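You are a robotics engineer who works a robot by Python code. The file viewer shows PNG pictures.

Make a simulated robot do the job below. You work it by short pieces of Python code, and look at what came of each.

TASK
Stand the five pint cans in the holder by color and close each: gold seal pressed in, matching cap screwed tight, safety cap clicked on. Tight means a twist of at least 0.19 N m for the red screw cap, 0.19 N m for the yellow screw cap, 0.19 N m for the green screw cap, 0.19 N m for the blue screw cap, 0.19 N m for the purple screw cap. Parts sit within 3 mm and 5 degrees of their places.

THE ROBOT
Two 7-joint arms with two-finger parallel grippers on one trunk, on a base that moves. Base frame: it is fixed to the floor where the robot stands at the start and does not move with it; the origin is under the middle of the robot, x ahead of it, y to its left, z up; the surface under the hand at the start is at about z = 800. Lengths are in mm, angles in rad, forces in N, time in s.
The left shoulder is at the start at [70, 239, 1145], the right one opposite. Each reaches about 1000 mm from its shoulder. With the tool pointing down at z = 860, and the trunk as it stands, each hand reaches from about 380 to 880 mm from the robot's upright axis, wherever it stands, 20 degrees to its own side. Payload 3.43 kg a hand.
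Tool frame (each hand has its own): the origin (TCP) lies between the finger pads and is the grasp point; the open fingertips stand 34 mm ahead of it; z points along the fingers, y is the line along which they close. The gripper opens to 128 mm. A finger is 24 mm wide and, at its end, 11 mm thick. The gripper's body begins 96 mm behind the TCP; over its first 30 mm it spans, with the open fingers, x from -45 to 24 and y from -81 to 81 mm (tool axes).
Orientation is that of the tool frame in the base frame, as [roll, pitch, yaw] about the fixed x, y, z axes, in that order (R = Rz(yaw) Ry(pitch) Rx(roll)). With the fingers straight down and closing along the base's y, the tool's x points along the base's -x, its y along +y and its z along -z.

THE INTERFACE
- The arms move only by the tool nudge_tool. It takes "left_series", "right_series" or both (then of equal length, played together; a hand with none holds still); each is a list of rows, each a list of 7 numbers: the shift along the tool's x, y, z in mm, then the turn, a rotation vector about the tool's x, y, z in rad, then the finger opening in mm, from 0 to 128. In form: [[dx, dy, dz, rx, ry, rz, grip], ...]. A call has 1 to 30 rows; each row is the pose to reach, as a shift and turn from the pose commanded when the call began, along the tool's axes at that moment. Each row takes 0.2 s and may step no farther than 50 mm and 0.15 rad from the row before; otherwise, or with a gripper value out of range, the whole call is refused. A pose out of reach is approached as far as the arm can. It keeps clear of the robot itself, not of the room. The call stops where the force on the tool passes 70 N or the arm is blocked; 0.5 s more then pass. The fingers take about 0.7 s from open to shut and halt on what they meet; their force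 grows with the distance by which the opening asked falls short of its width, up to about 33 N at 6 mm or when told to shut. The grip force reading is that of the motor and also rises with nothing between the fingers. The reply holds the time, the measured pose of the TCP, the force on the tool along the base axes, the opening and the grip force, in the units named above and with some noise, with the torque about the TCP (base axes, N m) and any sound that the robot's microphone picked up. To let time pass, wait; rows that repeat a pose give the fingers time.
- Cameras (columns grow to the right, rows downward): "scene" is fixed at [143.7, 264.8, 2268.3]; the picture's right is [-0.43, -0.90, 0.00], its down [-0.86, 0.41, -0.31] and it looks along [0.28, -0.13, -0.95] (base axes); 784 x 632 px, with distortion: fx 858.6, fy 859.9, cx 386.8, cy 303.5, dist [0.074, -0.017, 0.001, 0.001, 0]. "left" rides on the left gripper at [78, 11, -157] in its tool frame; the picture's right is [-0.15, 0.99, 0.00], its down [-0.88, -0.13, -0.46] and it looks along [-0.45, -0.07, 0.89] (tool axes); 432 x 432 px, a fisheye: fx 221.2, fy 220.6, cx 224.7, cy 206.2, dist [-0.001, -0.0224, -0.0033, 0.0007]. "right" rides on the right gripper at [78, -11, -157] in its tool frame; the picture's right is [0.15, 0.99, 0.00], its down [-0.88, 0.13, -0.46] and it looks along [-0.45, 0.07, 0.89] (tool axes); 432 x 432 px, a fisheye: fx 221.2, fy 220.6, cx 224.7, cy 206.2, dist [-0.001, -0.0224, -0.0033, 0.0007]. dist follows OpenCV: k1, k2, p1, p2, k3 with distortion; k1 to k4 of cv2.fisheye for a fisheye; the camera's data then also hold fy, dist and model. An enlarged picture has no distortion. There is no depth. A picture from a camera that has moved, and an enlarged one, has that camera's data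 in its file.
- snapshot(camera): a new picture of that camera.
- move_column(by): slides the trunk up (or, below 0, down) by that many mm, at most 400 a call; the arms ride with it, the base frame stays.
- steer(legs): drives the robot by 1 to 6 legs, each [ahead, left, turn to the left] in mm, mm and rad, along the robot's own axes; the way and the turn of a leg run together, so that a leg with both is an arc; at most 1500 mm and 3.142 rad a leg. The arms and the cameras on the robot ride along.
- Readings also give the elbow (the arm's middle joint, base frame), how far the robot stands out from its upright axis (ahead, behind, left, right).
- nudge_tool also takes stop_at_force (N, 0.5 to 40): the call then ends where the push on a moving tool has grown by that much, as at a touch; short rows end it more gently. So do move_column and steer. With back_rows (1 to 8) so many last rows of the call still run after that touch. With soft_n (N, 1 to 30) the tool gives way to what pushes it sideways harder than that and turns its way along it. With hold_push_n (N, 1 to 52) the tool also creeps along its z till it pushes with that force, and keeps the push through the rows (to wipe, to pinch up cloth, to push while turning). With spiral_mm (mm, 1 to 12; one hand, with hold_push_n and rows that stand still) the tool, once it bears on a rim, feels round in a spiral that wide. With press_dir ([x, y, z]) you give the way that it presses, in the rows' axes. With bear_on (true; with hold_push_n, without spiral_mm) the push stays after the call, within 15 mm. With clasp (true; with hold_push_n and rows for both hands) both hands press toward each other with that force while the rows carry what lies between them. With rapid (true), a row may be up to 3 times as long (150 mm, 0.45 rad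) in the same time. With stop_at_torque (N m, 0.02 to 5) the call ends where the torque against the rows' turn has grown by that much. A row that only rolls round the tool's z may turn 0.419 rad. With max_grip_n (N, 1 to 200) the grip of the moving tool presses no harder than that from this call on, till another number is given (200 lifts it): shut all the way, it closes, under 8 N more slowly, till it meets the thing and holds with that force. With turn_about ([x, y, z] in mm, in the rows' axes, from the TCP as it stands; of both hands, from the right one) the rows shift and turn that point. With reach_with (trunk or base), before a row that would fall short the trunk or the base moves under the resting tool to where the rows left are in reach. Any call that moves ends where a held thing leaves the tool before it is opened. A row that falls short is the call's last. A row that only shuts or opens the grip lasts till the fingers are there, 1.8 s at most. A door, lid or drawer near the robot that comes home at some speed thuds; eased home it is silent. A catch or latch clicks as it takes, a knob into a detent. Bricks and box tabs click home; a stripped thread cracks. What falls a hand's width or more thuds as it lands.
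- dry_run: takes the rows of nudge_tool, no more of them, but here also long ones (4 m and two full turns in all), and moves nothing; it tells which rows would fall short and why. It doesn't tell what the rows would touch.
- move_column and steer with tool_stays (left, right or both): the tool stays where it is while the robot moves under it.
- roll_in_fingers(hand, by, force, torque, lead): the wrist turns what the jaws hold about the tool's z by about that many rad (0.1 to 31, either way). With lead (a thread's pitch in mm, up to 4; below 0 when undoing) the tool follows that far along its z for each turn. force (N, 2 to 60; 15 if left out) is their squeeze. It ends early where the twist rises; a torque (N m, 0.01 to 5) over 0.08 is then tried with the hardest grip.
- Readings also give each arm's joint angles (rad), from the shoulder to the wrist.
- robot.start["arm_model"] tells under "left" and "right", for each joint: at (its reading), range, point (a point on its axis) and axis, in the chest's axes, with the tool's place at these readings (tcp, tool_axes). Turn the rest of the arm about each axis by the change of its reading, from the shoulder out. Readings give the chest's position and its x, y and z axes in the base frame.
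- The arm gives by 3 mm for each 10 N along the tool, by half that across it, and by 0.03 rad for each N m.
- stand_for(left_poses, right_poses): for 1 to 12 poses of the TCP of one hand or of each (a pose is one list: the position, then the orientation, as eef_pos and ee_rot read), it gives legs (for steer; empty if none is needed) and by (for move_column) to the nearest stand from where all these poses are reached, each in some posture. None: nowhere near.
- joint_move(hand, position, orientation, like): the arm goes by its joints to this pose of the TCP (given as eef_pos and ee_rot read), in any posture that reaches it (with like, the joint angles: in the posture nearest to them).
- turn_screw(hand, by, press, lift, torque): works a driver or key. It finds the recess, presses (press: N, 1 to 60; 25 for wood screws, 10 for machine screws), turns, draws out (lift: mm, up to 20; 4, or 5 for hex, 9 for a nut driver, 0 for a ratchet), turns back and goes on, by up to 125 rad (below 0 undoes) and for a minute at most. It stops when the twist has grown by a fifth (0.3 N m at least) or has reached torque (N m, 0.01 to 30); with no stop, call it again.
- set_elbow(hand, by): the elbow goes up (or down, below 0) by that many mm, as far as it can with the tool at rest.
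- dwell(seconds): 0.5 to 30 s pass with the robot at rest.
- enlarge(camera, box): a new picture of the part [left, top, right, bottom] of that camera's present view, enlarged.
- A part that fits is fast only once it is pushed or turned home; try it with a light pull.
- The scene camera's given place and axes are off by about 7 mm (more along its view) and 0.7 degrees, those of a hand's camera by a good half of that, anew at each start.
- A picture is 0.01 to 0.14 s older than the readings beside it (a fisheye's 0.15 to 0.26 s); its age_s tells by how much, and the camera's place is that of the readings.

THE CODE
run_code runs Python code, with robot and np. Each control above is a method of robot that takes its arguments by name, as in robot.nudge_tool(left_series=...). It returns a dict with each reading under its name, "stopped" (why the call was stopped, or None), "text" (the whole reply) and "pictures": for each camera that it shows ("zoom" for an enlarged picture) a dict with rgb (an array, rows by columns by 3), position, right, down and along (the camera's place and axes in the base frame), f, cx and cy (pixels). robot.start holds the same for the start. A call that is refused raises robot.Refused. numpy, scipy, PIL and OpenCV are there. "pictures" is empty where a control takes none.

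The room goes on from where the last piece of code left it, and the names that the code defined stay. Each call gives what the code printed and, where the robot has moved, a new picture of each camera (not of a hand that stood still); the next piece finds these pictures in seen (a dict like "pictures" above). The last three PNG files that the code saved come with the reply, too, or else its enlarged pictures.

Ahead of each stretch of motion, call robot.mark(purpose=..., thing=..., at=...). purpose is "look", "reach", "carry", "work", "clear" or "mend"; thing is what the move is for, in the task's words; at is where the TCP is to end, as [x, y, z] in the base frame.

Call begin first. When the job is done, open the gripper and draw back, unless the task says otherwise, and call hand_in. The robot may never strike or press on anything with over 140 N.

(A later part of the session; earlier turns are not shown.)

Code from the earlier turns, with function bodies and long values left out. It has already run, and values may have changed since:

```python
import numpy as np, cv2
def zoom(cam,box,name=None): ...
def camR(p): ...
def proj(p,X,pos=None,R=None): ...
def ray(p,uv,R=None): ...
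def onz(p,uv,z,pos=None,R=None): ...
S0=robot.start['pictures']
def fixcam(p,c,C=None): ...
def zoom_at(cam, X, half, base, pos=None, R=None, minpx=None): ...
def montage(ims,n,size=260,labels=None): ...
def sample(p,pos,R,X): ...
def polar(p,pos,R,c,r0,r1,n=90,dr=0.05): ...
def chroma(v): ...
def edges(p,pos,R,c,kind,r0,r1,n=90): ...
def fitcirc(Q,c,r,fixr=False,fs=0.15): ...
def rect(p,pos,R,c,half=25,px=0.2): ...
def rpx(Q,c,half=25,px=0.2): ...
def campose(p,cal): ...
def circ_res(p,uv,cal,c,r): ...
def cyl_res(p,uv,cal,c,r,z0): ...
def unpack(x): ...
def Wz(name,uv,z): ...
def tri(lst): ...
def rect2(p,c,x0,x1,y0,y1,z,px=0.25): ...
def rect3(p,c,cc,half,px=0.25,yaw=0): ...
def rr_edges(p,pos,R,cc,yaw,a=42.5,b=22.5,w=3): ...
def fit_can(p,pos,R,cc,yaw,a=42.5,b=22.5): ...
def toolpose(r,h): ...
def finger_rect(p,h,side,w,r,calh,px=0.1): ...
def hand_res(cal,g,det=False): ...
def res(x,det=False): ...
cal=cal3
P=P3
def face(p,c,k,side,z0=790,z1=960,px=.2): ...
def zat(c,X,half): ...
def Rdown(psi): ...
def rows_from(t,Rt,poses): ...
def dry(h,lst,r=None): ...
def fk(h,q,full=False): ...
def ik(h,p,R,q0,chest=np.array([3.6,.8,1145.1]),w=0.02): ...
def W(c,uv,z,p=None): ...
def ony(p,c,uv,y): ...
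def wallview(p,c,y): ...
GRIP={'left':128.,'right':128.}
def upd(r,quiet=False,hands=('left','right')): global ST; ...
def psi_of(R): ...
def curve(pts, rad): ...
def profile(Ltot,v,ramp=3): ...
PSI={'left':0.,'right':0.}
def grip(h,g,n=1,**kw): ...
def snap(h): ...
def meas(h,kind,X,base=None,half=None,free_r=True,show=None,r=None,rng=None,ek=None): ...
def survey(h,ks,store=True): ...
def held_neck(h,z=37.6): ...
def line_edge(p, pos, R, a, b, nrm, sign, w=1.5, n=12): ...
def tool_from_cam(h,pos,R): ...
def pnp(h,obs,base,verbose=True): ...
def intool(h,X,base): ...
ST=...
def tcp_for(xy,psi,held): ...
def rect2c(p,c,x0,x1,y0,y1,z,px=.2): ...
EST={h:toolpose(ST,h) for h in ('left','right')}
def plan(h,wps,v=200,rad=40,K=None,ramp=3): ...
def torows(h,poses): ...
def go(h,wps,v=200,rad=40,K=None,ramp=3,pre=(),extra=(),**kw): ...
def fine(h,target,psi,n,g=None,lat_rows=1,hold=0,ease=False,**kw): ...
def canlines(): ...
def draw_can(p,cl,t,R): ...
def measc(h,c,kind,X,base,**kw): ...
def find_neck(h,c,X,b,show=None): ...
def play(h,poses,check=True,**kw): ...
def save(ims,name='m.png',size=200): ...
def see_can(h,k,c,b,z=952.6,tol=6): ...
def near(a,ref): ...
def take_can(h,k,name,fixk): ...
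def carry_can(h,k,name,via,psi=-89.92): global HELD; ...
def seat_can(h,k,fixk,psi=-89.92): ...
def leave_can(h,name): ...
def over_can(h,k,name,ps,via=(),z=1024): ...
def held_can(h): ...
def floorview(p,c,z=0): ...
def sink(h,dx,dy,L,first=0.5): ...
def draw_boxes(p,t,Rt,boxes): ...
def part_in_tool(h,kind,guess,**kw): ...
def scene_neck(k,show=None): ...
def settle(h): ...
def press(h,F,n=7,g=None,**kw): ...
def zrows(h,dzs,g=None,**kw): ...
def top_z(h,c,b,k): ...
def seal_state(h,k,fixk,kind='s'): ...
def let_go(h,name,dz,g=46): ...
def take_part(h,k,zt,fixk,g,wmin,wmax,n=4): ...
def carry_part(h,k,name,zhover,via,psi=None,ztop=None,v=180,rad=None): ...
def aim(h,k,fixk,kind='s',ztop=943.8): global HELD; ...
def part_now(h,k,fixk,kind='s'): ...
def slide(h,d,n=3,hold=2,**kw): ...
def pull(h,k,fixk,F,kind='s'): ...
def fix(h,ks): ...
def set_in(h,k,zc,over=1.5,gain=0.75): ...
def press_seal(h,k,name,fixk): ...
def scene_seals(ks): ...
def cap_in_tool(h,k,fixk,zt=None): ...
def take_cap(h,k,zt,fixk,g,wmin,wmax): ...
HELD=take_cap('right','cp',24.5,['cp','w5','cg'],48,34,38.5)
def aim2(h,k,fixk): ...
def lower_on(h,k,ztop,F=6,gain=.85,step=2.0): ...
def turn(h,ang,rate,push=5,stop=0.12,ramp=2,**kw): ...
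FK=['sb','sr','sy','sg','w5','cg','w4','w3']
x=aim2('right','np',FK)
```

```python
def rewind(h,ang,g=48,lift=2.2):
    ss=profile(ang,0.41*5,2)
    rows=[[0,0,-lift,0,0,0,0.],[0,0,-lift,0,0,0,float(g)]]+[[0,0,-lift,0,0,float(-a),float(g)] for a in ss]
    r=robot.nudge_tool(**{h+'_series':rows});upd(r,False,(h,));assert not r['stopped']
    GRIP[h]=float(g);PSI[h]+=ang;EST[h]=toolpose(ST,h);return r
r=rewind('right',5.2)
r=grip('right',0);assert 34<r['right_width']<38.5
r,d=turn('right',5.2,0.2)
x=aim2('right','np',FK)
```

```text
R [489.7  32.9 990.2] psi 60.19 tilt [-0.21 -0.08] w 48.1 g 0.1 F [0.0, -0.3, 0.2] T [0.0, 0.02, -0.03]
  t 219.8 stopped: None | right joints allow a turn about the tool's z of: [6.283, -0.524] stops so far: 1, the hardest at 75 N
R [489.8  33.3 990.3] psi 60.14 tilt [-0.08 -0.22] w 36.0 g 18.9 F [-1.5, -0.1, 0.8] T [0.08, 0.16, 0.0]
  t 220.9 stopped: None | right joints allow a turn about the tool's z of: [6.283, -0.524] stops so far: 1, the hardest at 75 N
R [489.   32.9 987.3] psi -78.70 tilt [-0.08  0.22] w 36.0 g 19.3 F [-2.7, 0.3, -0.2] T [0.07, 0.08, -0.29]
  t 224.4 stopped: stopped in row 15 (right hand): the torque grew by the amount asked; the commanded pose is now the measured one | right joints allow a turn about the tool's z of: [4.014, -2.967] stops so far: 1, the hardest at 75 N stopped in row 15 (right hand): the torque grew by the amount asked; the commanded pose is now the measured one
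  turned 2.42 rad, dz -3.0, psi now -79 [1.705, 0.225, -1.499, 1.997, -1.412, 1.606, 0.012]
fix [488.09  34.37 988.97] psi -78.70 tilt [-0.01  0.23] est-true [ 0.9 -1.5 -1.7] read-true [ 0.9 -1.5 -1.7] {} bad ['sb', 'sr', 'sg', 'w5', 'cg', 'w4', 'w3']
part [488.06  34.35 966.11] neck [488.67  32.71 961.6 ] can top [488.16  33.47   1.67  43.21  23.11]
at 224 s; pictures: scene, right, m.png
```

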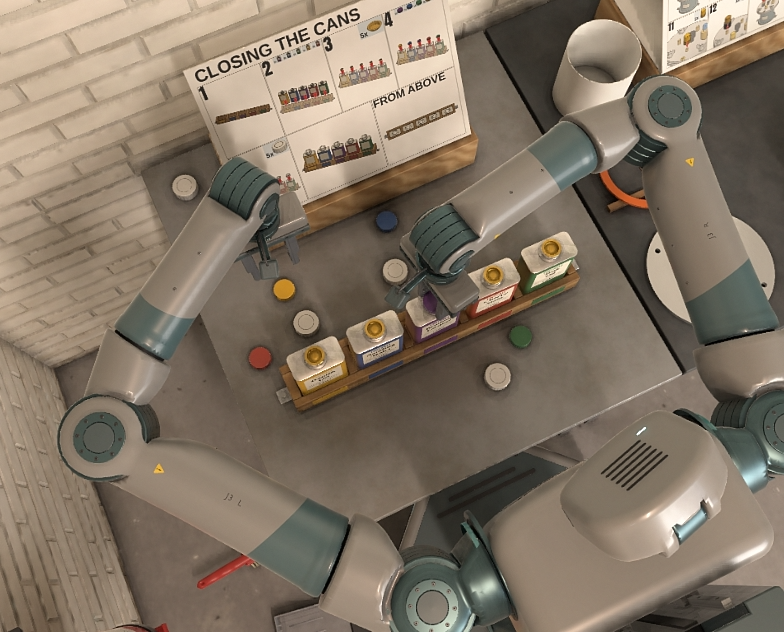

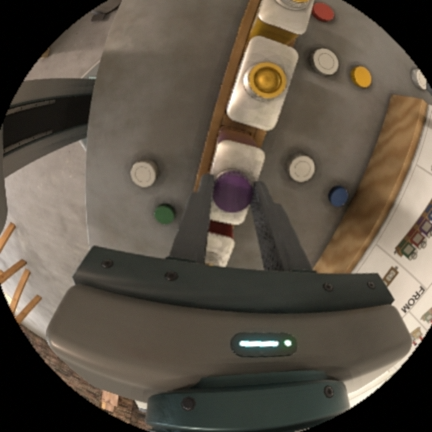

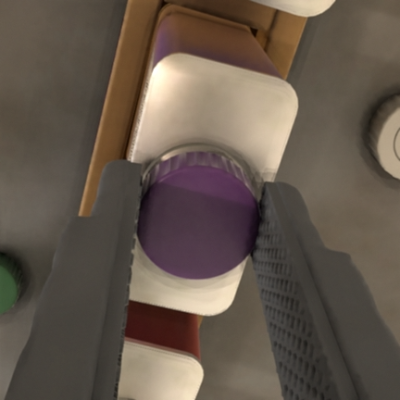

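```python
r=settle('right');print(r['text'])
x=aim2('right','np',FK)
```

```text
R [489.   33.  987.3] psi -78.30 tilt [-0.07  0.16] w 35.9 g 19.2 F [-2.0, 0.4, -0.7] T [-0.02, 0.13, -0.33]
  t 224.9 stopped: None | stops so far: 1, the hardest at 75 N
time_s: 224.9
left_eef_pos: [637.6, 239.4, 1031.4]
left_ee_rot: [-3.136, 0.0, -3.14]
left_contact_force: [0.1, -0.9, -0.1]
left_mean force: [-0.16, 0.07, 0.2]
left_ft_torque: [-0.01, 0.02, 0.03]
left_width: 51.8
left_grip_force: 0.0
left_joint angles: [1.768, 0.747, -1.529, 1.752, 1.745, -1.709, 1.023]
left_elbow: [431.7, 505.3, 1215.5]
right_eef_pos: [489.0, 33.0, 987.3]
right_ee_rot: [-3.141, -0.003, 1.775]
right_contact_force: [-2.0, 0.4, -0.7]
right_mean force: [-2.09, -0.37, -0.13]
right_ft_torque: [-0.02, 0.13, -0.33]
right_width: 35.9
right_grip_force: 19.2
right_joint angles: [1.705, 0.225, -1.497, 1.997, -1.414, 1.607, 0.003]
right_elbow: [522.1, -304.7, 1210.6]
trunk travel left (down, up): [-629.0, 311.0]
robot x, y, heading: [29.0, 2.5, 0.0]
stands out: [660.0, 299.0, 581.0, 367.0]
chest position: [37.3, 1.7, 1148.1]
chest axes: [[1.0, -0.0005, -0.0042], [0.0005, 1.0, -0.001], [0.0042, 0.001, 1.0]]
stops so far: 1, the hardest at 75 N
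fix [488.68  32.94 988.32] psi -78.36 tilt [0.03 0.09] est-true [-0.6  1.4  0.7] read-true [ 0.3  0.1 -1. ] {'sb': 0.02, 'w5': 0.03, 'w4': 0.03, 'w3': 0.03} bad ['sr', 'sg', 'cg']
part [488.67  32.86 965.46] neck [488.67  32.71 961.6 ] can top [488.76  32.08   1.6   43.05  22.97]
at 225 s; pictures: scene, m.png
```

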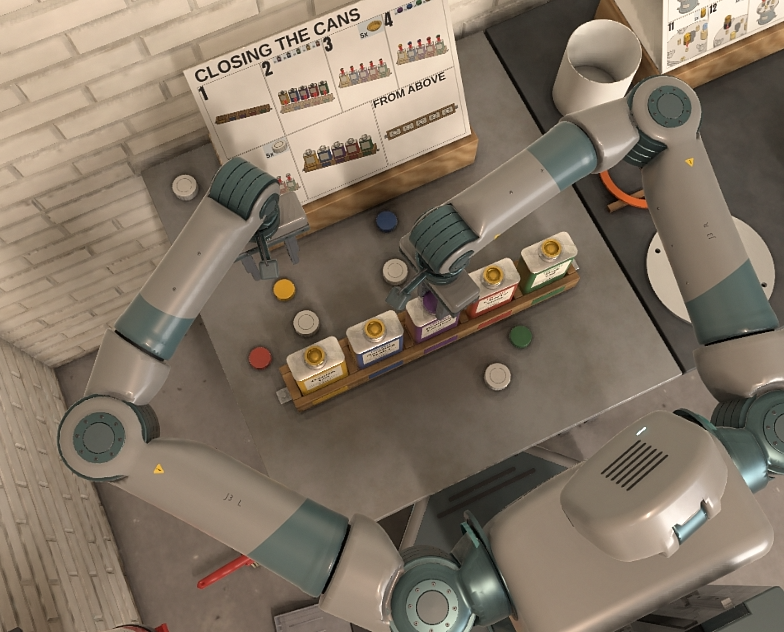

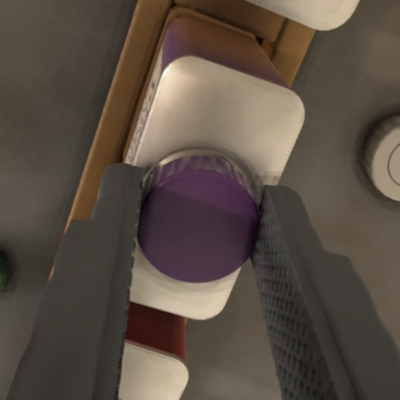

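```python
def nudge_turn(h,a,n=4,hold=2):
    rows=[[0,0,0,0,0,float(a*min(1,(i+1)/n)),GRIP[h]] for i in range(n+hold)]
    r=robot.nudge_tool(**{h+'_series':rows});upd(r,False,(h,));PSI[h]-=a;EST[h]=toolpose(ST,h);return r[h+'_ft_torque'][2]
T=nudge_turn('right',0.10)
```

```text
R [488.7  32.9 987.3] psi -82.88 tilt [0.06 0.3 ] w 35.9 g 18.8 F [-0.9, 0.9, 0.3] T [0.02, 0.06, 0.26]
  t 226.1 stopped: None | right joints allow a turn about the tool's z of: [2.967, -2.967] stops so far: 1, the hardest at 75 N
at 226 s; pictures: scene, right
```

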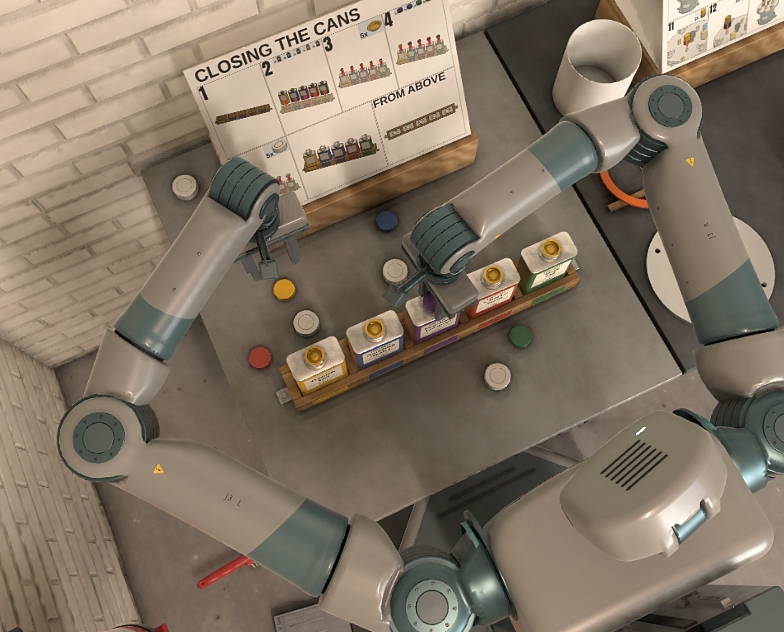

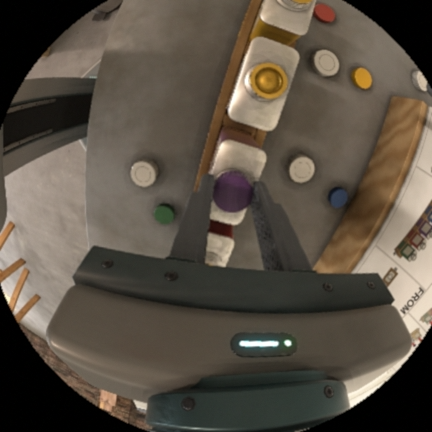

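```python
T=nudge_turn('right',0.015,n=2,hold=1)
```

```text
R [488.9  33.  987.3] psi -83.69 tilt [-0.17  0.15] w 35.9 g 18.0 F [-0.6, -1.0, -0.1] T [-0.03, -0.05, 0.27]
  t 227.0 stopped: None | right joints allow a turn about the tool's z of: [2.967, -3.142] stops so far: 1, the hardest at 75 N
at 227 s; pictures: scene
```

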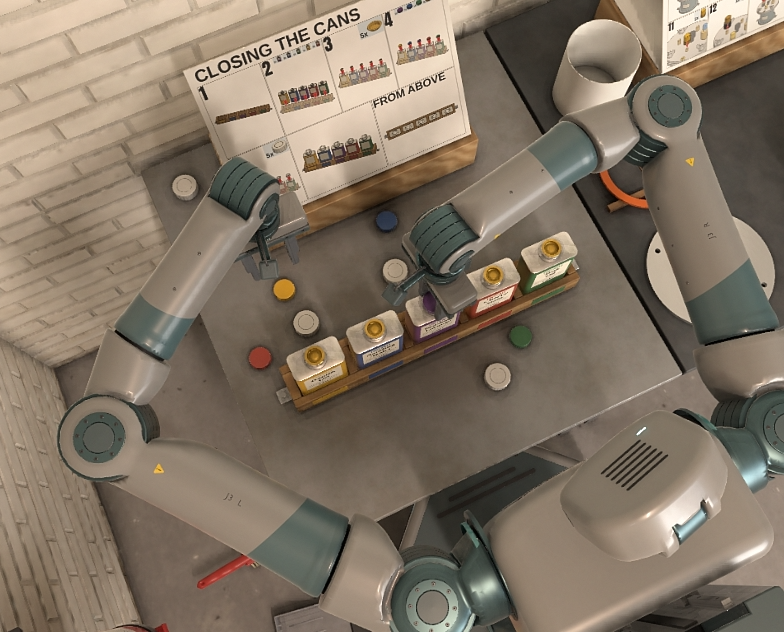

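```python
c,b=fix('right',['sb','w5','w4','w3']);print('cap top by hand',EST['right'][0][2]-22.86)
r=let_go('right','purple screw cap',0,52)
t=EST['right'][0];x,y=P['cg'][:2];robot.mark(purpose='reach',thing='green screw cap',at=[x,y,839])
r=go('right',[(t[0],t[1],1018),(x,y,1015,0,52),(x,y,857,0,52)],v=180,rad=[14,30],ramp=4);r=settle('right')
sh=[];m=meas('scene','c',np.r_[P['np'][:2],965.5],S0['scene'],show=sh);print(m['c'],m['n'])
bl=snap('left');pl=zoom_at('left',np.r_[P['np'][:2],958],30,bl,*campose(bl,cal['left']));save([m['p']['rgb'],pl['rgb']],size=500)
```

```text
fix [488.59  32.81 988.35] psi -83.35 tilt [-0.    0.17] est-true [ 0.3  0.2 -1.1] read-true [ 0.3  0.2 -1.1] {'sb': 0.04, 'w5': 0.03, 'w4': 0.05, 'w3': 0.02} bad []
cap top by hand 965.490080340379
R [490.4  34.  987.4] psi -84.14 tilt [-0.1  0.1] w 51.8 g 0.0 F [-0.8, 0.0, -0.1] T [-0.01, 0.02, 0.01]
  t 227.5 stopped: None | right joints allow a turn about the tool's z of: [2.967, -3.142] stops so far: 1, the hardest at 75 N
R [ 406.6 -100.4  855.3] psi -1.07 tilt [ 0.11 -0.04] w 51.8 g 0.0 F [0.4, 0.2, -0.3] T [0.0, -0.01, -0.01]
  t 232.0 stopped: None | right joints allow a turn about the tool's z of: [4.189, -1.745] stops so far: 1, the hardest at 75 N
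R [ 406.4 -100.5  855.1] psi -1.07 tilt [ 0.11 -0.04] w 51.8 g 0.1 F [0.4, 0.7, -1.3] T [0.02, -0.01, -0.03]
  t 232.5 stopped: None | stops so far: 1, the hardest at 75 N
[488.36396316  32.46371184 965.5       ] 77
at 232 s; pictures: scene, right, m.png
```

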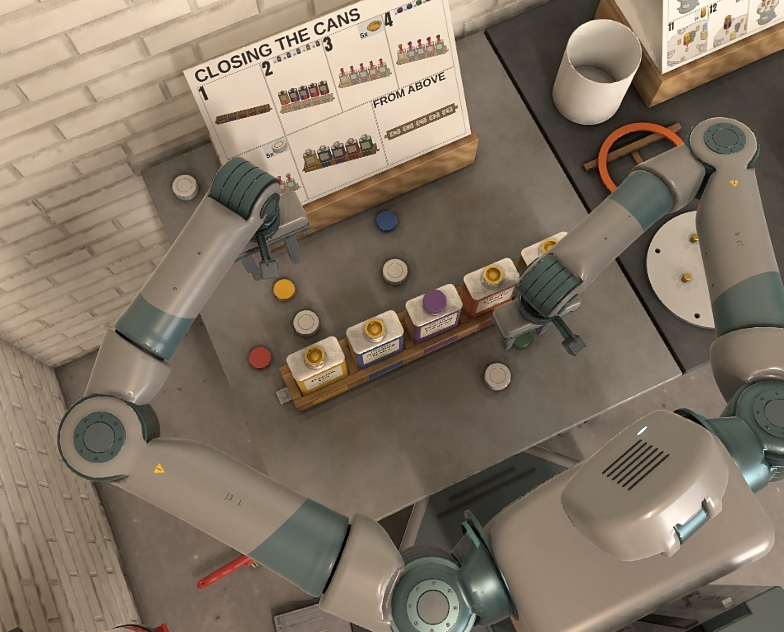

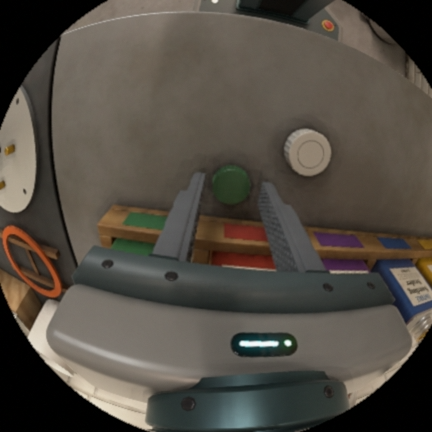

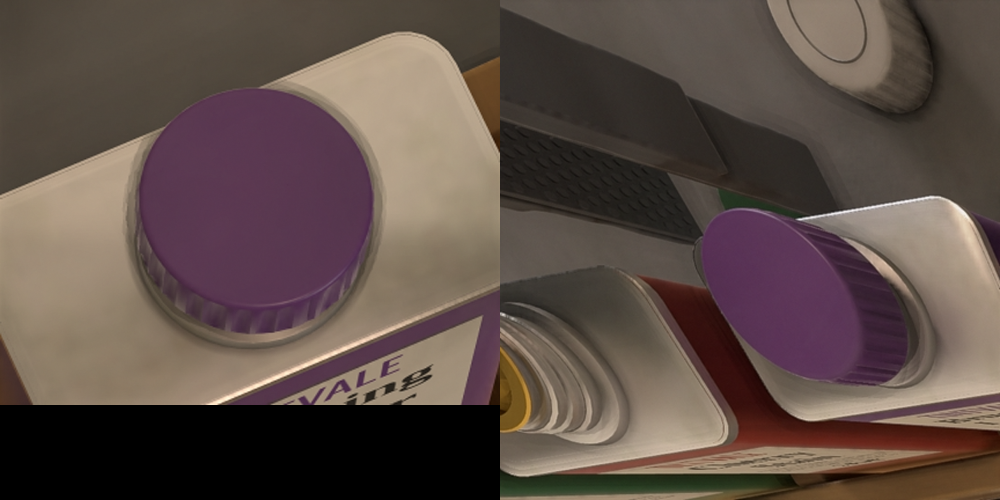

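```python
P['cp']=m['c'].copy();P['np'][:2]=m['c'][:2]
c,b=fix('right',['cg','w5'])
sh=[];m=measc('right',c,'c',P['cg'],b,show=sh);print(m['c']-P['cg'],m['n']);assert np.linalg.norm(m['c']-P['cg'])<2
PSI['right']=0.
HELD=take_cap('right','cg',24.5,['cg','w5'],48,34,38.5)
t=EST['right'][0]
carry_part('right','ng','green screw cap',1005+HELD[2]-22.9,[(t[0],t[1],905,0),(t[0]+4,t[1]-3,1022,35)],psi=60,rad=[20,35],ztop=1023)
FK=['sr','w5','w4','cb','cp','sb']
x=aim2('right','ng',FK)
```

```text
fix [ 406.45 -101.17  855.6 ] psi -1.01 tilt [0.04 0.05] est-true [ 1.3 -0.8  1.4] read-true [-0.1  0.7 -0.5] {'cg': 0.19, 'w5': 0.04} bad []
[-0.20653851 -0.13612911  0.        ] 83
R [ 408.4 -100.9  839.7] psi -0.21 tilt [-0.06 -0.03] w 47.8 g 0.1 F [-0.5, -0.1, -0.5] T [-0.03, 0.03, -0.01]
  t 234.2 stopped: None | right joints allow a turn about the tool's z of: [4.363, -1.745] stops so far: 1, the hardest at 75 N
fix [ 408.13 -101.86  841.19] psi -0.14 tilt [-0.16 -0.05] est-true [-0.4 -0.1 -1.8] read-true [ 0.3  1.  -1.5] {'cg': 0.15, 'w5': 0.03} bad []
cg in tool [ 0.5  -0.22 26.34] 80
R [ 408.7 -101.4  841.9] psi 0.03 tilt [0.06 0.26] w 36.0 g 19.3 F [0.6, 0.1, 0.9] T [0.0, -0.03, -0.03]
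  t 235.7 stopped: None | right joints allow a turn about the tool's z of: [4.363, -1.745] stops so far: 1, the hardest at 75 N
fix [ 407.83 -102.52  841.14] psi -0.05 tilt [-0.03  0.32] est-true [-0.1  0.5  0.1] read-true [0.9 1.1 0.8] {'w5': 0.03} bad []
cg in tool [ 0.12 -0.15 26.29] 69
R [ 490.3 -175.7 1006.5] psi 60.14 tilt [-0.11 -0.27] w 36.0 g 19.1 F [-0.5, 0.3, 0.0] T [0.02, -0.04, -0.03]
  t 239.1 stopped: None | right joints allow a turn about the tool's z of: [5.76, -0.349] stops so far: 1, the hardest at 75 N
R [ 490.3 -175.7 1006.3] psi 60.14 tilt [-0.11 -0.27] w 36.0 g 19.2 F [0.7, -0.3, -0.7] T [0.01, -0.03, 0.04]
  t 239.6 stopped: None | stops so far: 1, the hardest at 75 N
fix [ 490.19 -175.08 1006.34] psi 60.07 tilt [-0.23 -0.26] est-true [-0.7 -1.   2. ] read-true [ 0.1 -0.6 -0. ] {'w5': 0.04} bad ['sr', 'w4', 'cb', 'cp', 'sb']
part [ 490.16 -175.37  980.06] neck [ 489.57 -176.24  961.6 ] can top [ 489.69 -176.53    1.57   42.95   22.99]
at 240 s; pictures: scene, right, m.png
```

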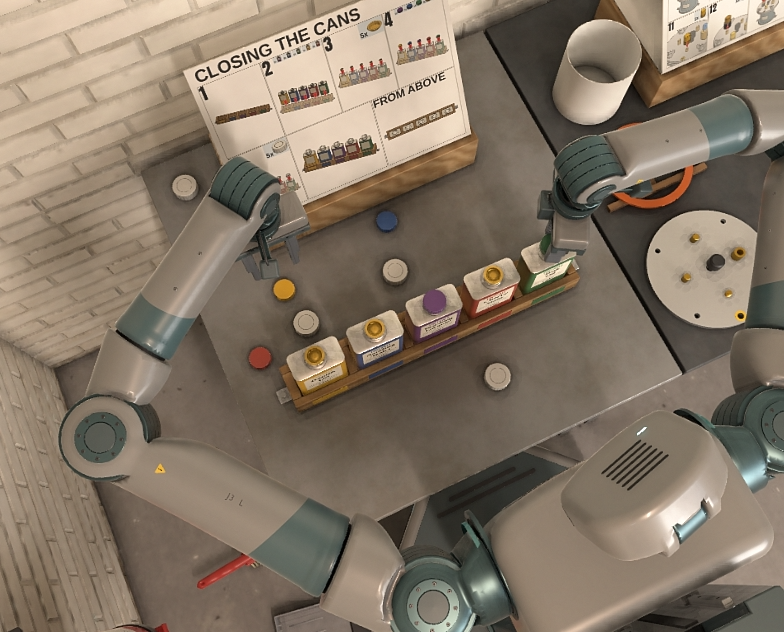

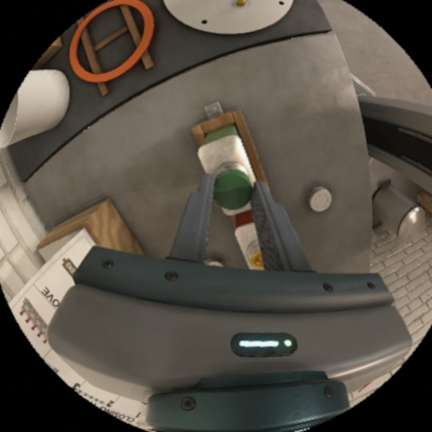

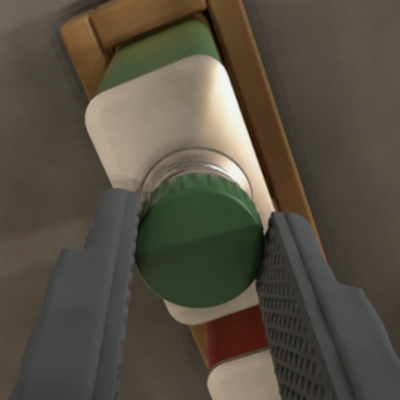

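```python
def seat_cap(h,k,fixk,x,zok=972.5,zgo=966,gain=.75):
    for i in range(3):
        assert np.linalg.norm(x[:2]-P[k][:2])<2.5
        P[k][:2]=x[:2]
        r=lower_on(h,k,zgo,gain=gain if i==0 else 1.0,step=1.8)
        if not r['stopped']: settle(h)
        x=aim2(h,k,fixk);t,Rt=EST[h];z=(t+Rt@HELD)[2]
        if z<zok: return z
    raise RuntimeError('not on')
z=seat_cap('right','ng',['w5','sr','w4'],x);print(z)
```

```text
R [ 489.  -175.6 1002.5] psi 60.14 tilt [0.57 0.  ] w 36.0 g 19.1 F [0.0, -0.7, -0.1] T [-0.02, -0.01, 0.01]
  t 241.4 stopped: stopped in row 6 (right hand): the force on the tool changed by as much as was asked; the commanded pose now lies on the row's line, as far along as the tool got | right joints allow a turn about the tool's z of: [5.76, -0.349] stops so far: 1, the hardest at 75 N stopped in row 6 (right hand): the force on the tool changed by as much as was asked; the commanded pose now lies on the row's line, as far along as the tool got
fix [ 489.08 -175.41 1003.12] psi 60.10 tilt [ 0.47 -0.01] est-true [-0.1 -0.2 -0.6] read-true [-0.1 -0.2 -0.6] {'w5': 0.06} bad ['sr', 'w4']
part [ 489.36 -175.59  976.84] neck [ 489.69 -176.53  961.6 ] can top [ 490.16 -177.09    1.57   43.17   23.27]
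R [ 489.5 -176.2  997.2] psi 59.91 tilt [-0.11  0.33] w 36.0 g 19.1 F [-0.2, 0.3, 0.8] T [0.0, -0.01, 0.0]
  t 243.3 stopped: stopped in row 7 (right hand): the force on the tool changed by as much as was asked; the commanded pose now lies on the row's line, as far along as the tool got | right joints allow a turn about the tool's z of: [5.76, -0.349] stops so far: 1, the hardest at 75 N stopped in row 7 (right hand): the force on the tool changed by as much as was asked; the commanded pose now lies on the row's line, as far along as the tool got
fix [ 489.6  -176.63  996.59] psi 60.09 tilt [-0.29  0.31] est-true [-0.1  0.4  0.6] read-true [-0.1  0.4  0.6] {'w5': 0.04} bad ['sr', 'w4']
part [ 489.53 -176.67  970.31] neck [ 490.16 -177.09  961.6 ] can top [ 489.67 -176.41    1.57   42.93   23.  ]
970.3103626841596
at 243 s; pictures: scene, right, m.png
```

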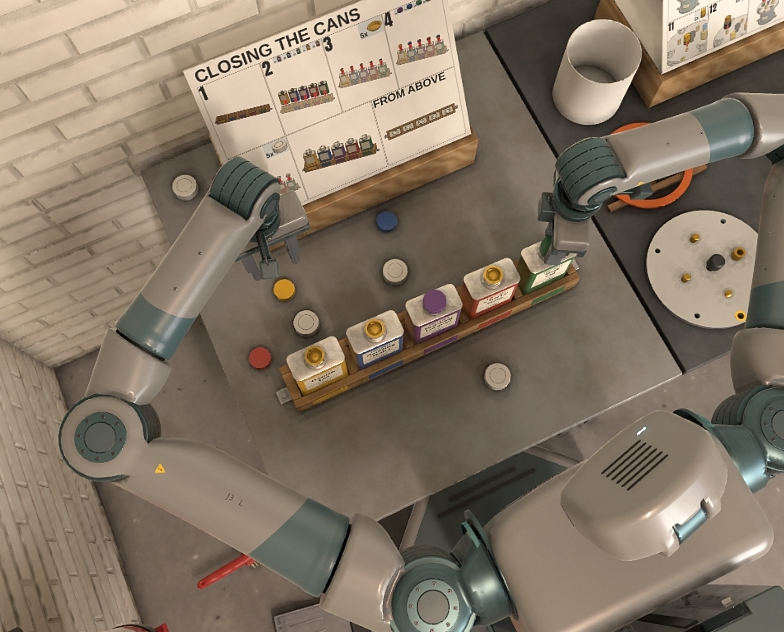

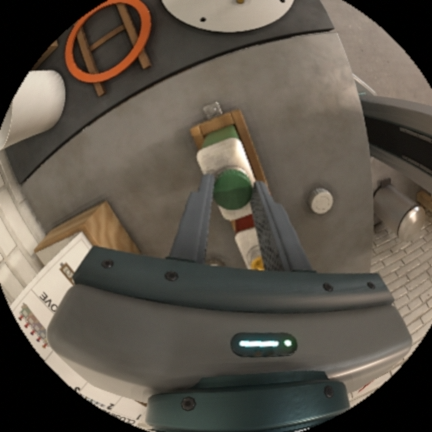

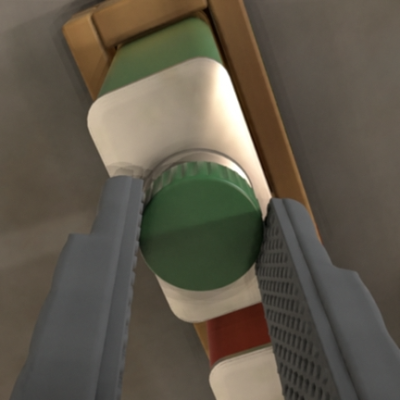

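```python
def turn_rows(h,angles,push=5,stop=0.2):
    rows=[[0,0,0,0,0,float(a),GRIP[h]] for a in angles];assert len(rows)<=30
    p0=psi_of(toolpose(ST,h)[1]);z0=ST[h+'_eef_pos'][2]
    r=robot.nudge_tool(**{h+'_series':rows},hold_push_n=push,stop_at_torque=stop);upd(r,False,(h,))
    EST[h]=toolpose(ST,h);p1=psi_of(EST[h][1]);d=(p0-p1+0.3)%(2*np.pi)-0.3;PSI[h]-=d
    print('  turned %.2f rad, dz %.1f, psi now %.0f'%(d,ST[h+'_eef_pos'][2]-z0,np.degrees(PSI[h])));return r,d
def fast_slow(fast,rate=0.26,slow=0.05):
    w=[.1,.2];tail=[.19,.13,.085]
    n=max(0,int(round((fast-sum(w)-sum(tail))/rate)));w=np.array(w+[rate]*n+tail);w*=fast/w.sum()
    return np.cumsum(np.r_[w,[slow]*(30-len(w))])
robot.mark(purpose='work',thing='green screw cap',at=[489.5,-176,992])
r,d=turn('right',5.0,0.28,stop=0.15);assert not r['stopped']
c,b=fix('right',['w5','sr','w4']);print('cap top',EST['right'][0][2]-HELD[2])
r=rewind('right',5.0)
r=grip('right',0);assert 34<r['right_width']<38.5
r,d=turn_rows('right',fast_slow(2.15))
```

```text
R [ 489.8 -177.1  994.3] psi 133.76 tilt [0.07 0.14] w 36.0 g 19.1 F [1.2, 0.4, 3.3] T [0.12, -0.17, 0.04]
  t 247.9 stopped: None | right joints allow a turn about the tool's z of: [0.698, -5.236] stops so far: 1, the hardest at 75 N
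  turned 4.99 rad, dz -2.9, psi now -226 [1.772, 0.757, -1.548, 2.25, -1.36, 1.6, 2.304]
fix [ 491.18 -175.55  994.53] psi 133.80 tilt [0.05 0.02] est-true [-1.4 -1.5 -0.2] read-true [-1.4 -1.5 -0.2] {} bad ['w5', 'sr', 'w4']
cap top 968.2446078633818
R [ 489.6 -177.2  994.1] psi 60.08 tilt [-0.33  0.06] w 48.1 g 0.1 F [-0.3, 0.2, -0.3] T [0.01, 0.04, -0.02]
  t 251.9 stopped: None | right joints allow a turn about the tool's z of: [5.76, -0.349] stops so far: 1, the hardest at 75 N
R [ 489.8 -176.8  994.2] psi 60.14 tilt [-0.38  0.09] w 36.0 g 19.2 F [0.8, 1.0, -0.9] T [0.06, 0.0, -0.02]
  t 252.8 stopped: None | right joints allow a turn about the tool's z of: [5.76, -0.349] stops so far: 1, the hardest at 75 N
R [ 488.  -174.9  990.1] psi -96.29 tilt [-0.12  0.24] w 35.7 g 18.2 F [-1.3, 2.3, 0.7] T [0.04, 0.08, -0.02]
  t 259.4 stopped: stopped in row 24 (right hand): the torque grew by the amount asked; the commanded pose is now the measured one | right joints allow a turn about the tool's z of: [2.967, -2.967] stops so far: 1, the hardest at 75 N stopped in row 24 (right hand): the torque grew by the amount asked; the commanded pose is now the measured one
  turned 2.73 rad, dz -4.1, psi now -96
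at 259 s; pictures: scene, right, 1073_zoom.png, 1074_zoom.png, 1075_zoom.png
```

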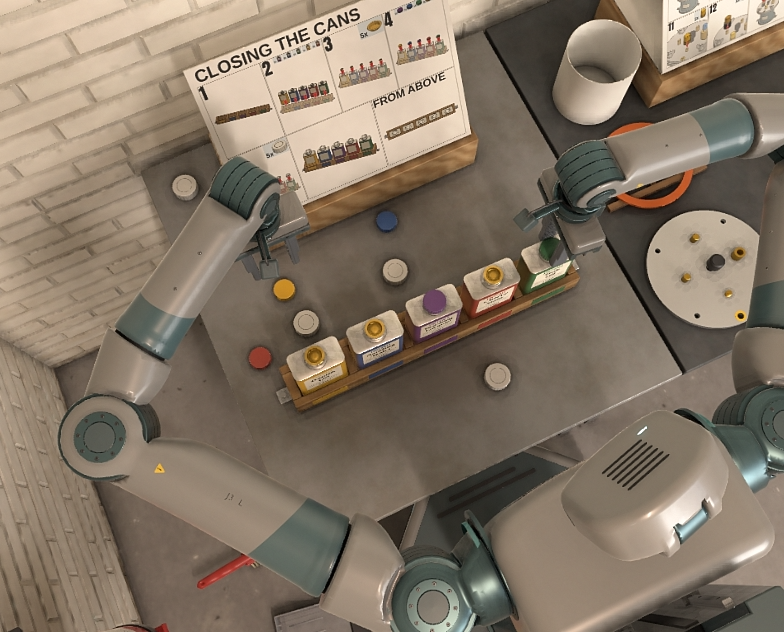

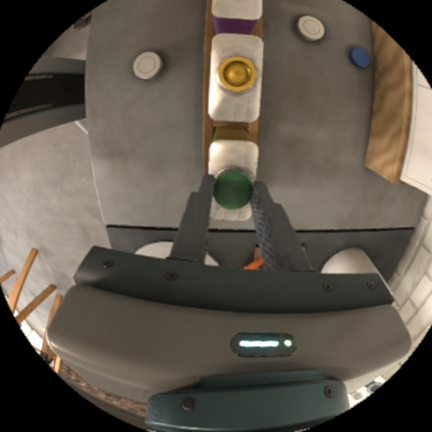

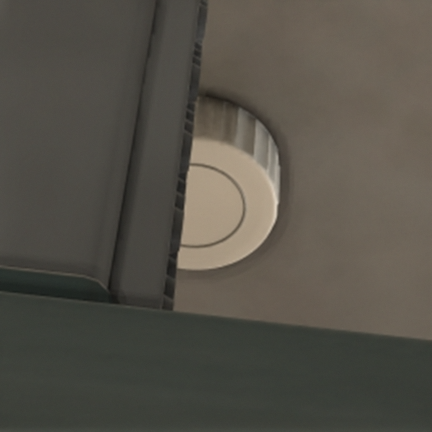

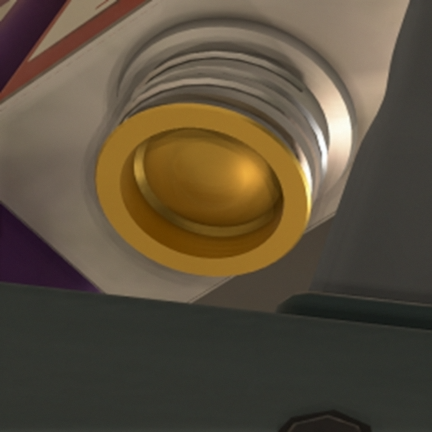

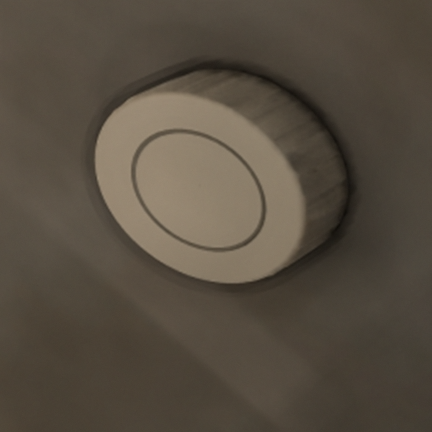

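```python
def finish(h,first=0.07):
    T=nudge_turn(h,first,n=3,hold=2)
    for i in range(6):
        if T>=0.26: break
        T=nudge_turn(h,0.03 if T>.1 else .06,n=2,hold=2)
    print('final torque',T);return T
T=finish('right')
c,b=fix('right',['w5','sr','w4','cb']);print('cap top',EST['right'][0][2]-HELD[2]);save([zoom_at('right',np.r_[P['ng'][:2],958],30,b,*campose(b,c))['rgb']],size=300)
```

```text
R [ 488.3 -174.8  990.2] psi -99.50 tilt [-0.07  0.13] w 35.7 g 17.9 F [-2.9, 1.1, 0.6] T [0.11, 0.14, 0.2]
  t 260.4 stopped: None | right joints allow a turn about the tool's z of: [2.967, -3.142] stops so far: 1, the hardest at 75 N
R [ 488.2 -174.7  990.2] psi -101.28 tilt [-0.16  0.27] w 35.7 g 18.6 F [-1.1, -0.7, 1.4] T [0.02, 0.03, 0.24]
  t 261.3 stopped: None | right joints allow a turn about the tool's z of: [2.793, -3.142] stops so far: 1, the hardest at 75 N
R [ 488.  -175.   990.2] psi -102.99 tilt [-0.11  0.44] w 35.7 g 18.5 F [-1.9, 1.6, 0.4] T [0.04, 0.03, 0.29]
  t 262.3 stopped: None | right joints allow a turn about the tool's z of: [2.793, -3.142] stops so far: 1, the hardest at 75 N
final torque 0.29
fix [ 488.57 -177.    992.1 ] psi -102.70 tilt [0.08 0.3 ] est-true [-0.6  2.  -1.9] read-true [-0.6  2.  -1.9] {'w5': 0.04, 'sr': 0.04, 'w4': 0.04, 'cb': 0.24} bad []
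cap top 965.8129325225136
at 262 s; pictures: scene, right, m.png
```

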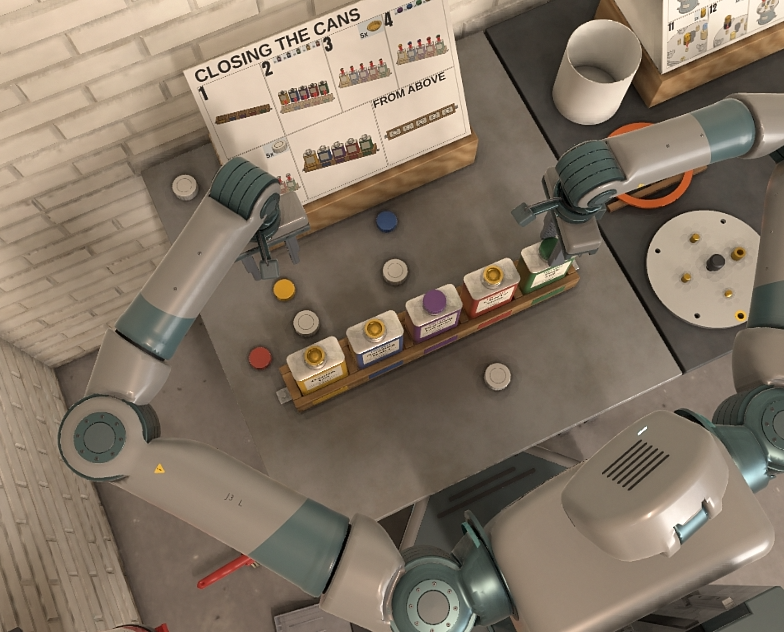

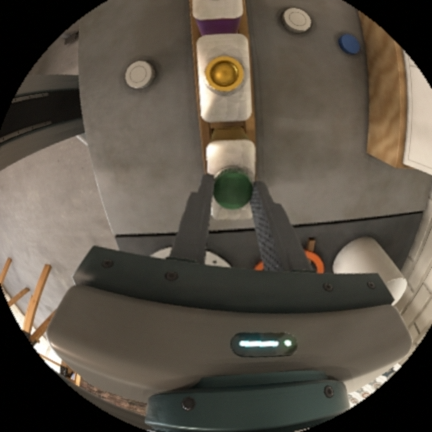

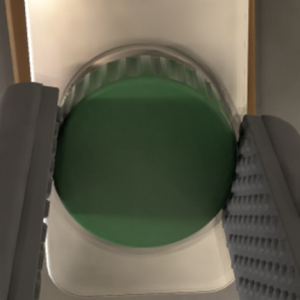

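```python
r=let_go('right','green screw cap',0,58)
t=EST['right'][0];robot.mark(purpose='clear',thing='green screw cap, room for the left hand',at=[445,-305,1020])
r=go('right',[(t[0],t[1],1020),(445,-305,1020,0,58)],v=180,rad=14)
c,b=fix('left',['w3','w4','sy','sb','cy','cr'])
x,y=P['cy'][:2];robot.mark(purpose='reach',thing='yellow screw cap',at=[x,y,839])
r=go('left',[(x,y,910,0,52),(x,y,857,0,52)],v=180,rad=30,ramp=4,max_grip_n=22);r=settle('left')
c,b=fix('left',['cy','w3','w4','cr','cb'])
sh=[];m=measc('left',c,'c',P['cy'],b,show=sh);print(m['c']-P['cy'],m['n']);assert np.linalg.norm(m['c']-P['cy'])<2
HELD=take_cap('left','cy',24.5,['cy','w3','w4','cr','cb'],48,34,38.5)
```

```text
R [ 488.1 -175.4  990.6] psi -103.51 tilt [0.25 0.17] w 58.0 g 0.0 F [1.0, 0.4, 0.2] T [-0.02, 0.02, 0.02]
  t 263.0 stopped: None | right joints allow a turn about the tool's z of: [2.793, -3.142] stops so far: 1, the hardest at 75 N
R [ 445.4 -304.6 1019.9] psi -0.78 tilt [0.   0.15] w 58.0 g 0.1 F [1.3, 0.1, 0.3] T [0.01, 0.03, -0.01]
  t 267.6 stopped: None | right joints allow a turn about the tool's z of: [4.887, -1.222] stops so far: 1, the hardest at 75 N
fix [ 636.98  237.43 1031.27] psi -0.05 tilt [-0.01 -0.4 ] est-true [0.6 2.3 0.8] read-true [ 0.5  0.6 -0.8] {'w3': 0.04, 'w4': 0.04, 'sy': 0.05, 'sb': 0.03, 'cr': 0.1} bad ['cy']
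L [662.2 237.6 856.2] psi 0.03 tilt [-0.17  0.21] w 51.8 g 0.0 F [0.3, 0.1, 0.4] T [0.04, 0.0, 0.0]
  t 269.9 stopped: None | left joints allow a turn about the tool's z of: [3.84, -1.92] stops so far: 1, the hardest at 75 N
L [662.2 237.6 856.5] psi 0.03 tilt [-0.17  0.21] w 51.8 g 0.1 F [-0.1, -0.3, 0.0] T [0.02, 0.03, -0.03]
  t 270.4 stopped: None | stops so far: 1, the hardest at 75 N
fix [661.62 236.63 857.47] psi -0.02 tilt [-0.24  0.13] est-true [-0.3 -0.  -0.5] read-true [ 0.6  1.  -1. ] {'cy': 0.14, 'w3': 0.03, 'w4': 0.03, 'cr': 0.24, 'cb': 0.19} bad []
[0.12650979 0.12879443 0.        ] 83
L [661.8 238.2 839.1] psi 0.03 tilt [ 0.34 -0.03] w 47.8 g 0.1 F [-0.2, -0.5, -0.4] T [0.02, 0.0, -0.03]
  t 272.2 stopped: None | left joints allow a turn about the tool's z of: [3.84, -1.92] stops so far: 1, the hardest at 75 N
fix [661.54 237.22 839.08] psi 0.01 tilt [ 0.35 -0.04] est-true [-0.2 -0.6  0.3] read-true [0.3 1.  0. ] {'cy': 0.15, 'w3': 0.03, 'w4': 0.02, 'cr': 0.19} bad ['cb']
cy in tool [ 0.33 -0.5  24.22] 83
L [661.4 237.4 839.2] psi 0.03 tilt [0.23 0.03] w 36.2 g 19.2 F [0.3, 0.0, 0.0] T [-0.01, 0.0, 0.01]
  t 273.5 stopped: None | left joints allow a turn about the tool's z of: [3.84, -1.92] stops so far: 1, the hardest at 75 N
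fix [661.19 236.51 839.27] psi -0.00 tilt [0.17 0.04] est-true [ 0.1  0.3 -0.2] read-true [ 0.2  0.9 -0.1] {'w3': 0.03, 'w4': 0.03, 'cr': 0.1} bad ['cb']
cy in tool [-0.31 -0.06 24.42] 77
at 273 s; pictures: scene, right, left, m.png
```

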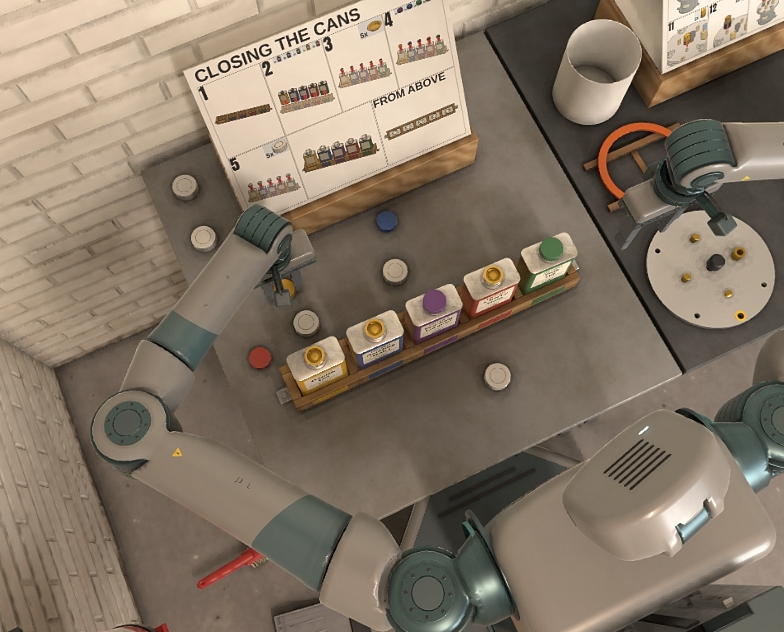

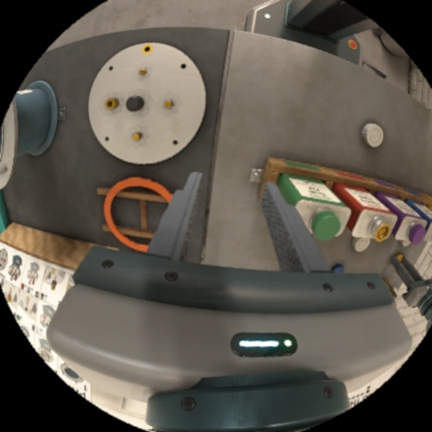

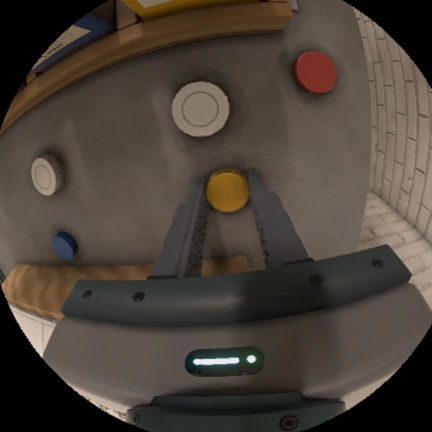

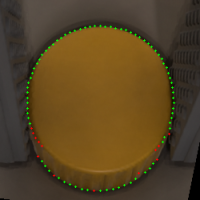

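```python
t=EST['left'][0]
carry_part('left','ny','yellow screw cap',1004+HELD[2]-22.9,[(t[0],t[1],875,0),(570,238,1023,60)],psi=85,rad=[25,40],ztop=1023)
FK=['sb','sr','w3','w4','w5','cp','cb','cr']
x=aim2('left','ny',FK)
z=seat_cap('left','ny',FK,x);print(z)
```

```text
L [ 487.4  239.4 1004.4] psi 85.00 tilt [0.15 0.04] w 36.2 g 19.4 F [0.0, 0.5, -0.1] T [-0.03, 0.03, 0.03]
  t 277.6 stopped: None | left joints allow a turn about the tool's z of: [5.76, -0.175] stops so far: 1, the hardest at 75 N
L [ 487.4  239.4 1004.3] psi 85.00 tilt [0.15 0.04] w 36.2 g 19.9 F [0.2, 0.1, 0.4] T [-0.02, -0.04, 0.01]
  t 278.1 stopped: None | stops so far: 1, the hardest at 75 N
fix [ 486.4   238.28 1004.67] psi 84.80 tilt [ 0.22 -0.06] est-true [1.6 0.8 0.8] read-true [ 1.   1.1 -0.4] {'sb': 0.03, 'w3': 0.01, 'w4': 0.03, 'cb': 0.17} bad ['cr']
part [486.58 238.56 980.25] neck [488.08 239.39 961.6 ] can top [488.23 239.19   1.57  42.9   22.95]
L [490.  240.2 994.3] psi 85.40 tilt [ 0.09 -0.01] w 36.2 g 19.6 F [0.1, -0.7, 1.6] T [0.02, 0.01, -0.03]
  t 280.6 stopped: stopped in row 9 (left hand): the force on the tool changed by as much as was asked; the commanded pose now lies on the row's line, as far along as the tool got | left joints allow a turn about the tool's z of: [5.76, -0.175] stops so far: 1, the hardest at 75 N stopped in row 9 (left hand): the force on the tool changed by as much as was asked; the commanded pose now lies on the row's line, as far along as the tool got
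fix [488.52 239.47 994.32] psi 85.28 tilt [ 0.14 -0.06] est-true [ 1.5  0.7 -0. ] read-true [ 1.5  0.7 -0. ] {'sb': 0.03, 'w3': 0.01, 'w4': 0.04, 'cb': 0.21} bad ['cr']
part [488.66 239.75 969.9 ] neck [488.23 239.19 961.6 ] can top [488.67 239.38   1.57  42.92  22.94]
969.9019795396105
at 281 s; pictures: scene, left, m.png
```

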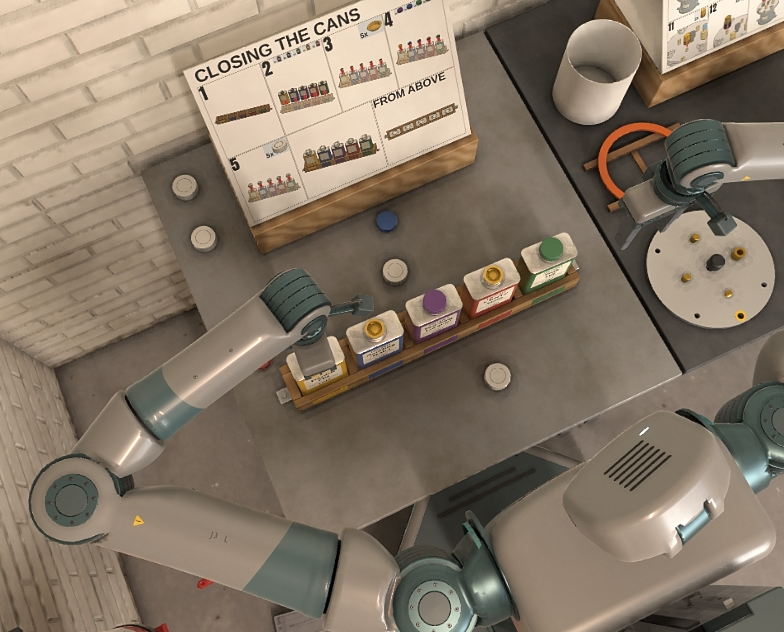

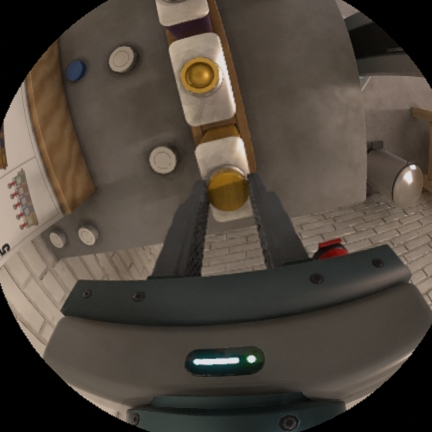

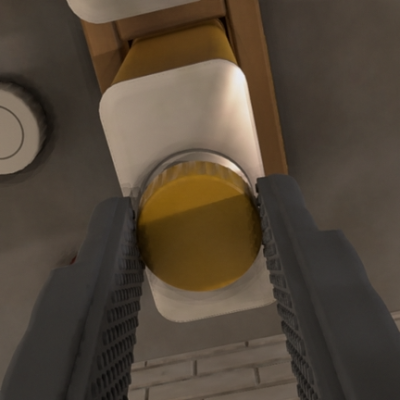

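```python
def screw(h,k,name,fixk):
    robot.mark(purpose='work',thing=name,at=[P[k][0],P[k][1],965.5+HELD[2]])
    r,d=turn(h,5.0,0.28,stop=0.15);assert not r['stopped']
    r=rewind(h,5.0)
    r=grip(h,0);assert 34<r[h+'_width']<38.5
    r,d=turn_rows(h,fast_slow(2.3));assert r['stopped'] and d>2.0
    T=finish(h,0.11)
    c,b=fix(h,fixk);print('cap top',EST[h][0][2]-HELD[2]);save([zoom_at(h,np.r_[P[k][:2],958],30,b,*campose(b,c))['rgb']],size=300)
screw('left','ny','yellow screw cap',['w3','w4','w2','cr','sb','w5'])
```

```text
L [489.  240.4 990.9] psi 158.97 tilt [0.09 0.25] w 36.2 g 19.3 F [-0.7, -0.8, 4.3] T [0.01, 0.04, 0.01]
  t 285.3 stopped: None | left joints allow a turn about the tool's z of: [0.873, -5.061] stops so far: 1, the hardest at 75 N
  turned 5.00 rad, dz -3.4, psi now -201 [1.487, 0.89, -1.206, 2.267, 1.721, -1.836, -2.121]
L [489.3 240.5 991. ] psi 85.46 tilt [ 0.02 -0.06] w 48.0 g 0.1 F [0.1, -1.4, -0.9] T [0.04, -0.02, 0.01]
  t 289.2 stopped: None | left joints allow a turn about the tool's z of: [5.76, -0.175] stops so far: 1, the hardest at 75 N
L [489.2 240.3 991.2] psi 85.58 tilt [-0.09  0.06] w 36.3 g 19.4 F [0.0, 1.9, 0.6] T [0.03, -0.03, -0.03]
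  t 290.1 stopped: None | left joints allow a turn about the tool's z of: [5.76, -0.175] stops so far: 1, the hardest at 75 N
L [489.4 240.7 989.3] psi -71.37 tilt [-0.05 -0.14] w 35.9 g 18.2 F [0.7, -0.3, 0.0] T [-0.03, -0.03, -0.03]
  t 295.8 stopped: stopped in row 21 (left hand): the torque grew by the amount asked; the commanded pose is now the measured one | left joints allow a turn about the tool's z of: [3.142, -2.793] stops so far: 1, the hardest at 75 N stopped in row 21 (left hand): the torque grew by the amount asked; the commanded pose is now the measured one
  turned 2.74 rad, dz -1.9, psi now -72
L [489.  240.9 989.3] psi -77.10 tilt [-0.23  0.07] w 35.9 g 17.8 F [-1.4, -0.6, -0.6] T [-0.02, 0.01, 0.28]
  t 296.9 stopped: None | left joints allow a turn about the tool's z of: [2.967, -2.967] stops so far: 1, the hardest at 75 N
final torque 0.28
fix [488.69 239.64 989.09] psi -76.52 tilt [-0.1  -0.09] est-true [0.3 1.3 0.2] read-true [0.3 1.3 0.2] {'w3': 0.02, 'cr': 0.08, 'w2': 0.03} bad ['w4', 'sb', 'w5']
cap top 964.6736928145082
at 297 s; pictures: scene, left, m.png
```

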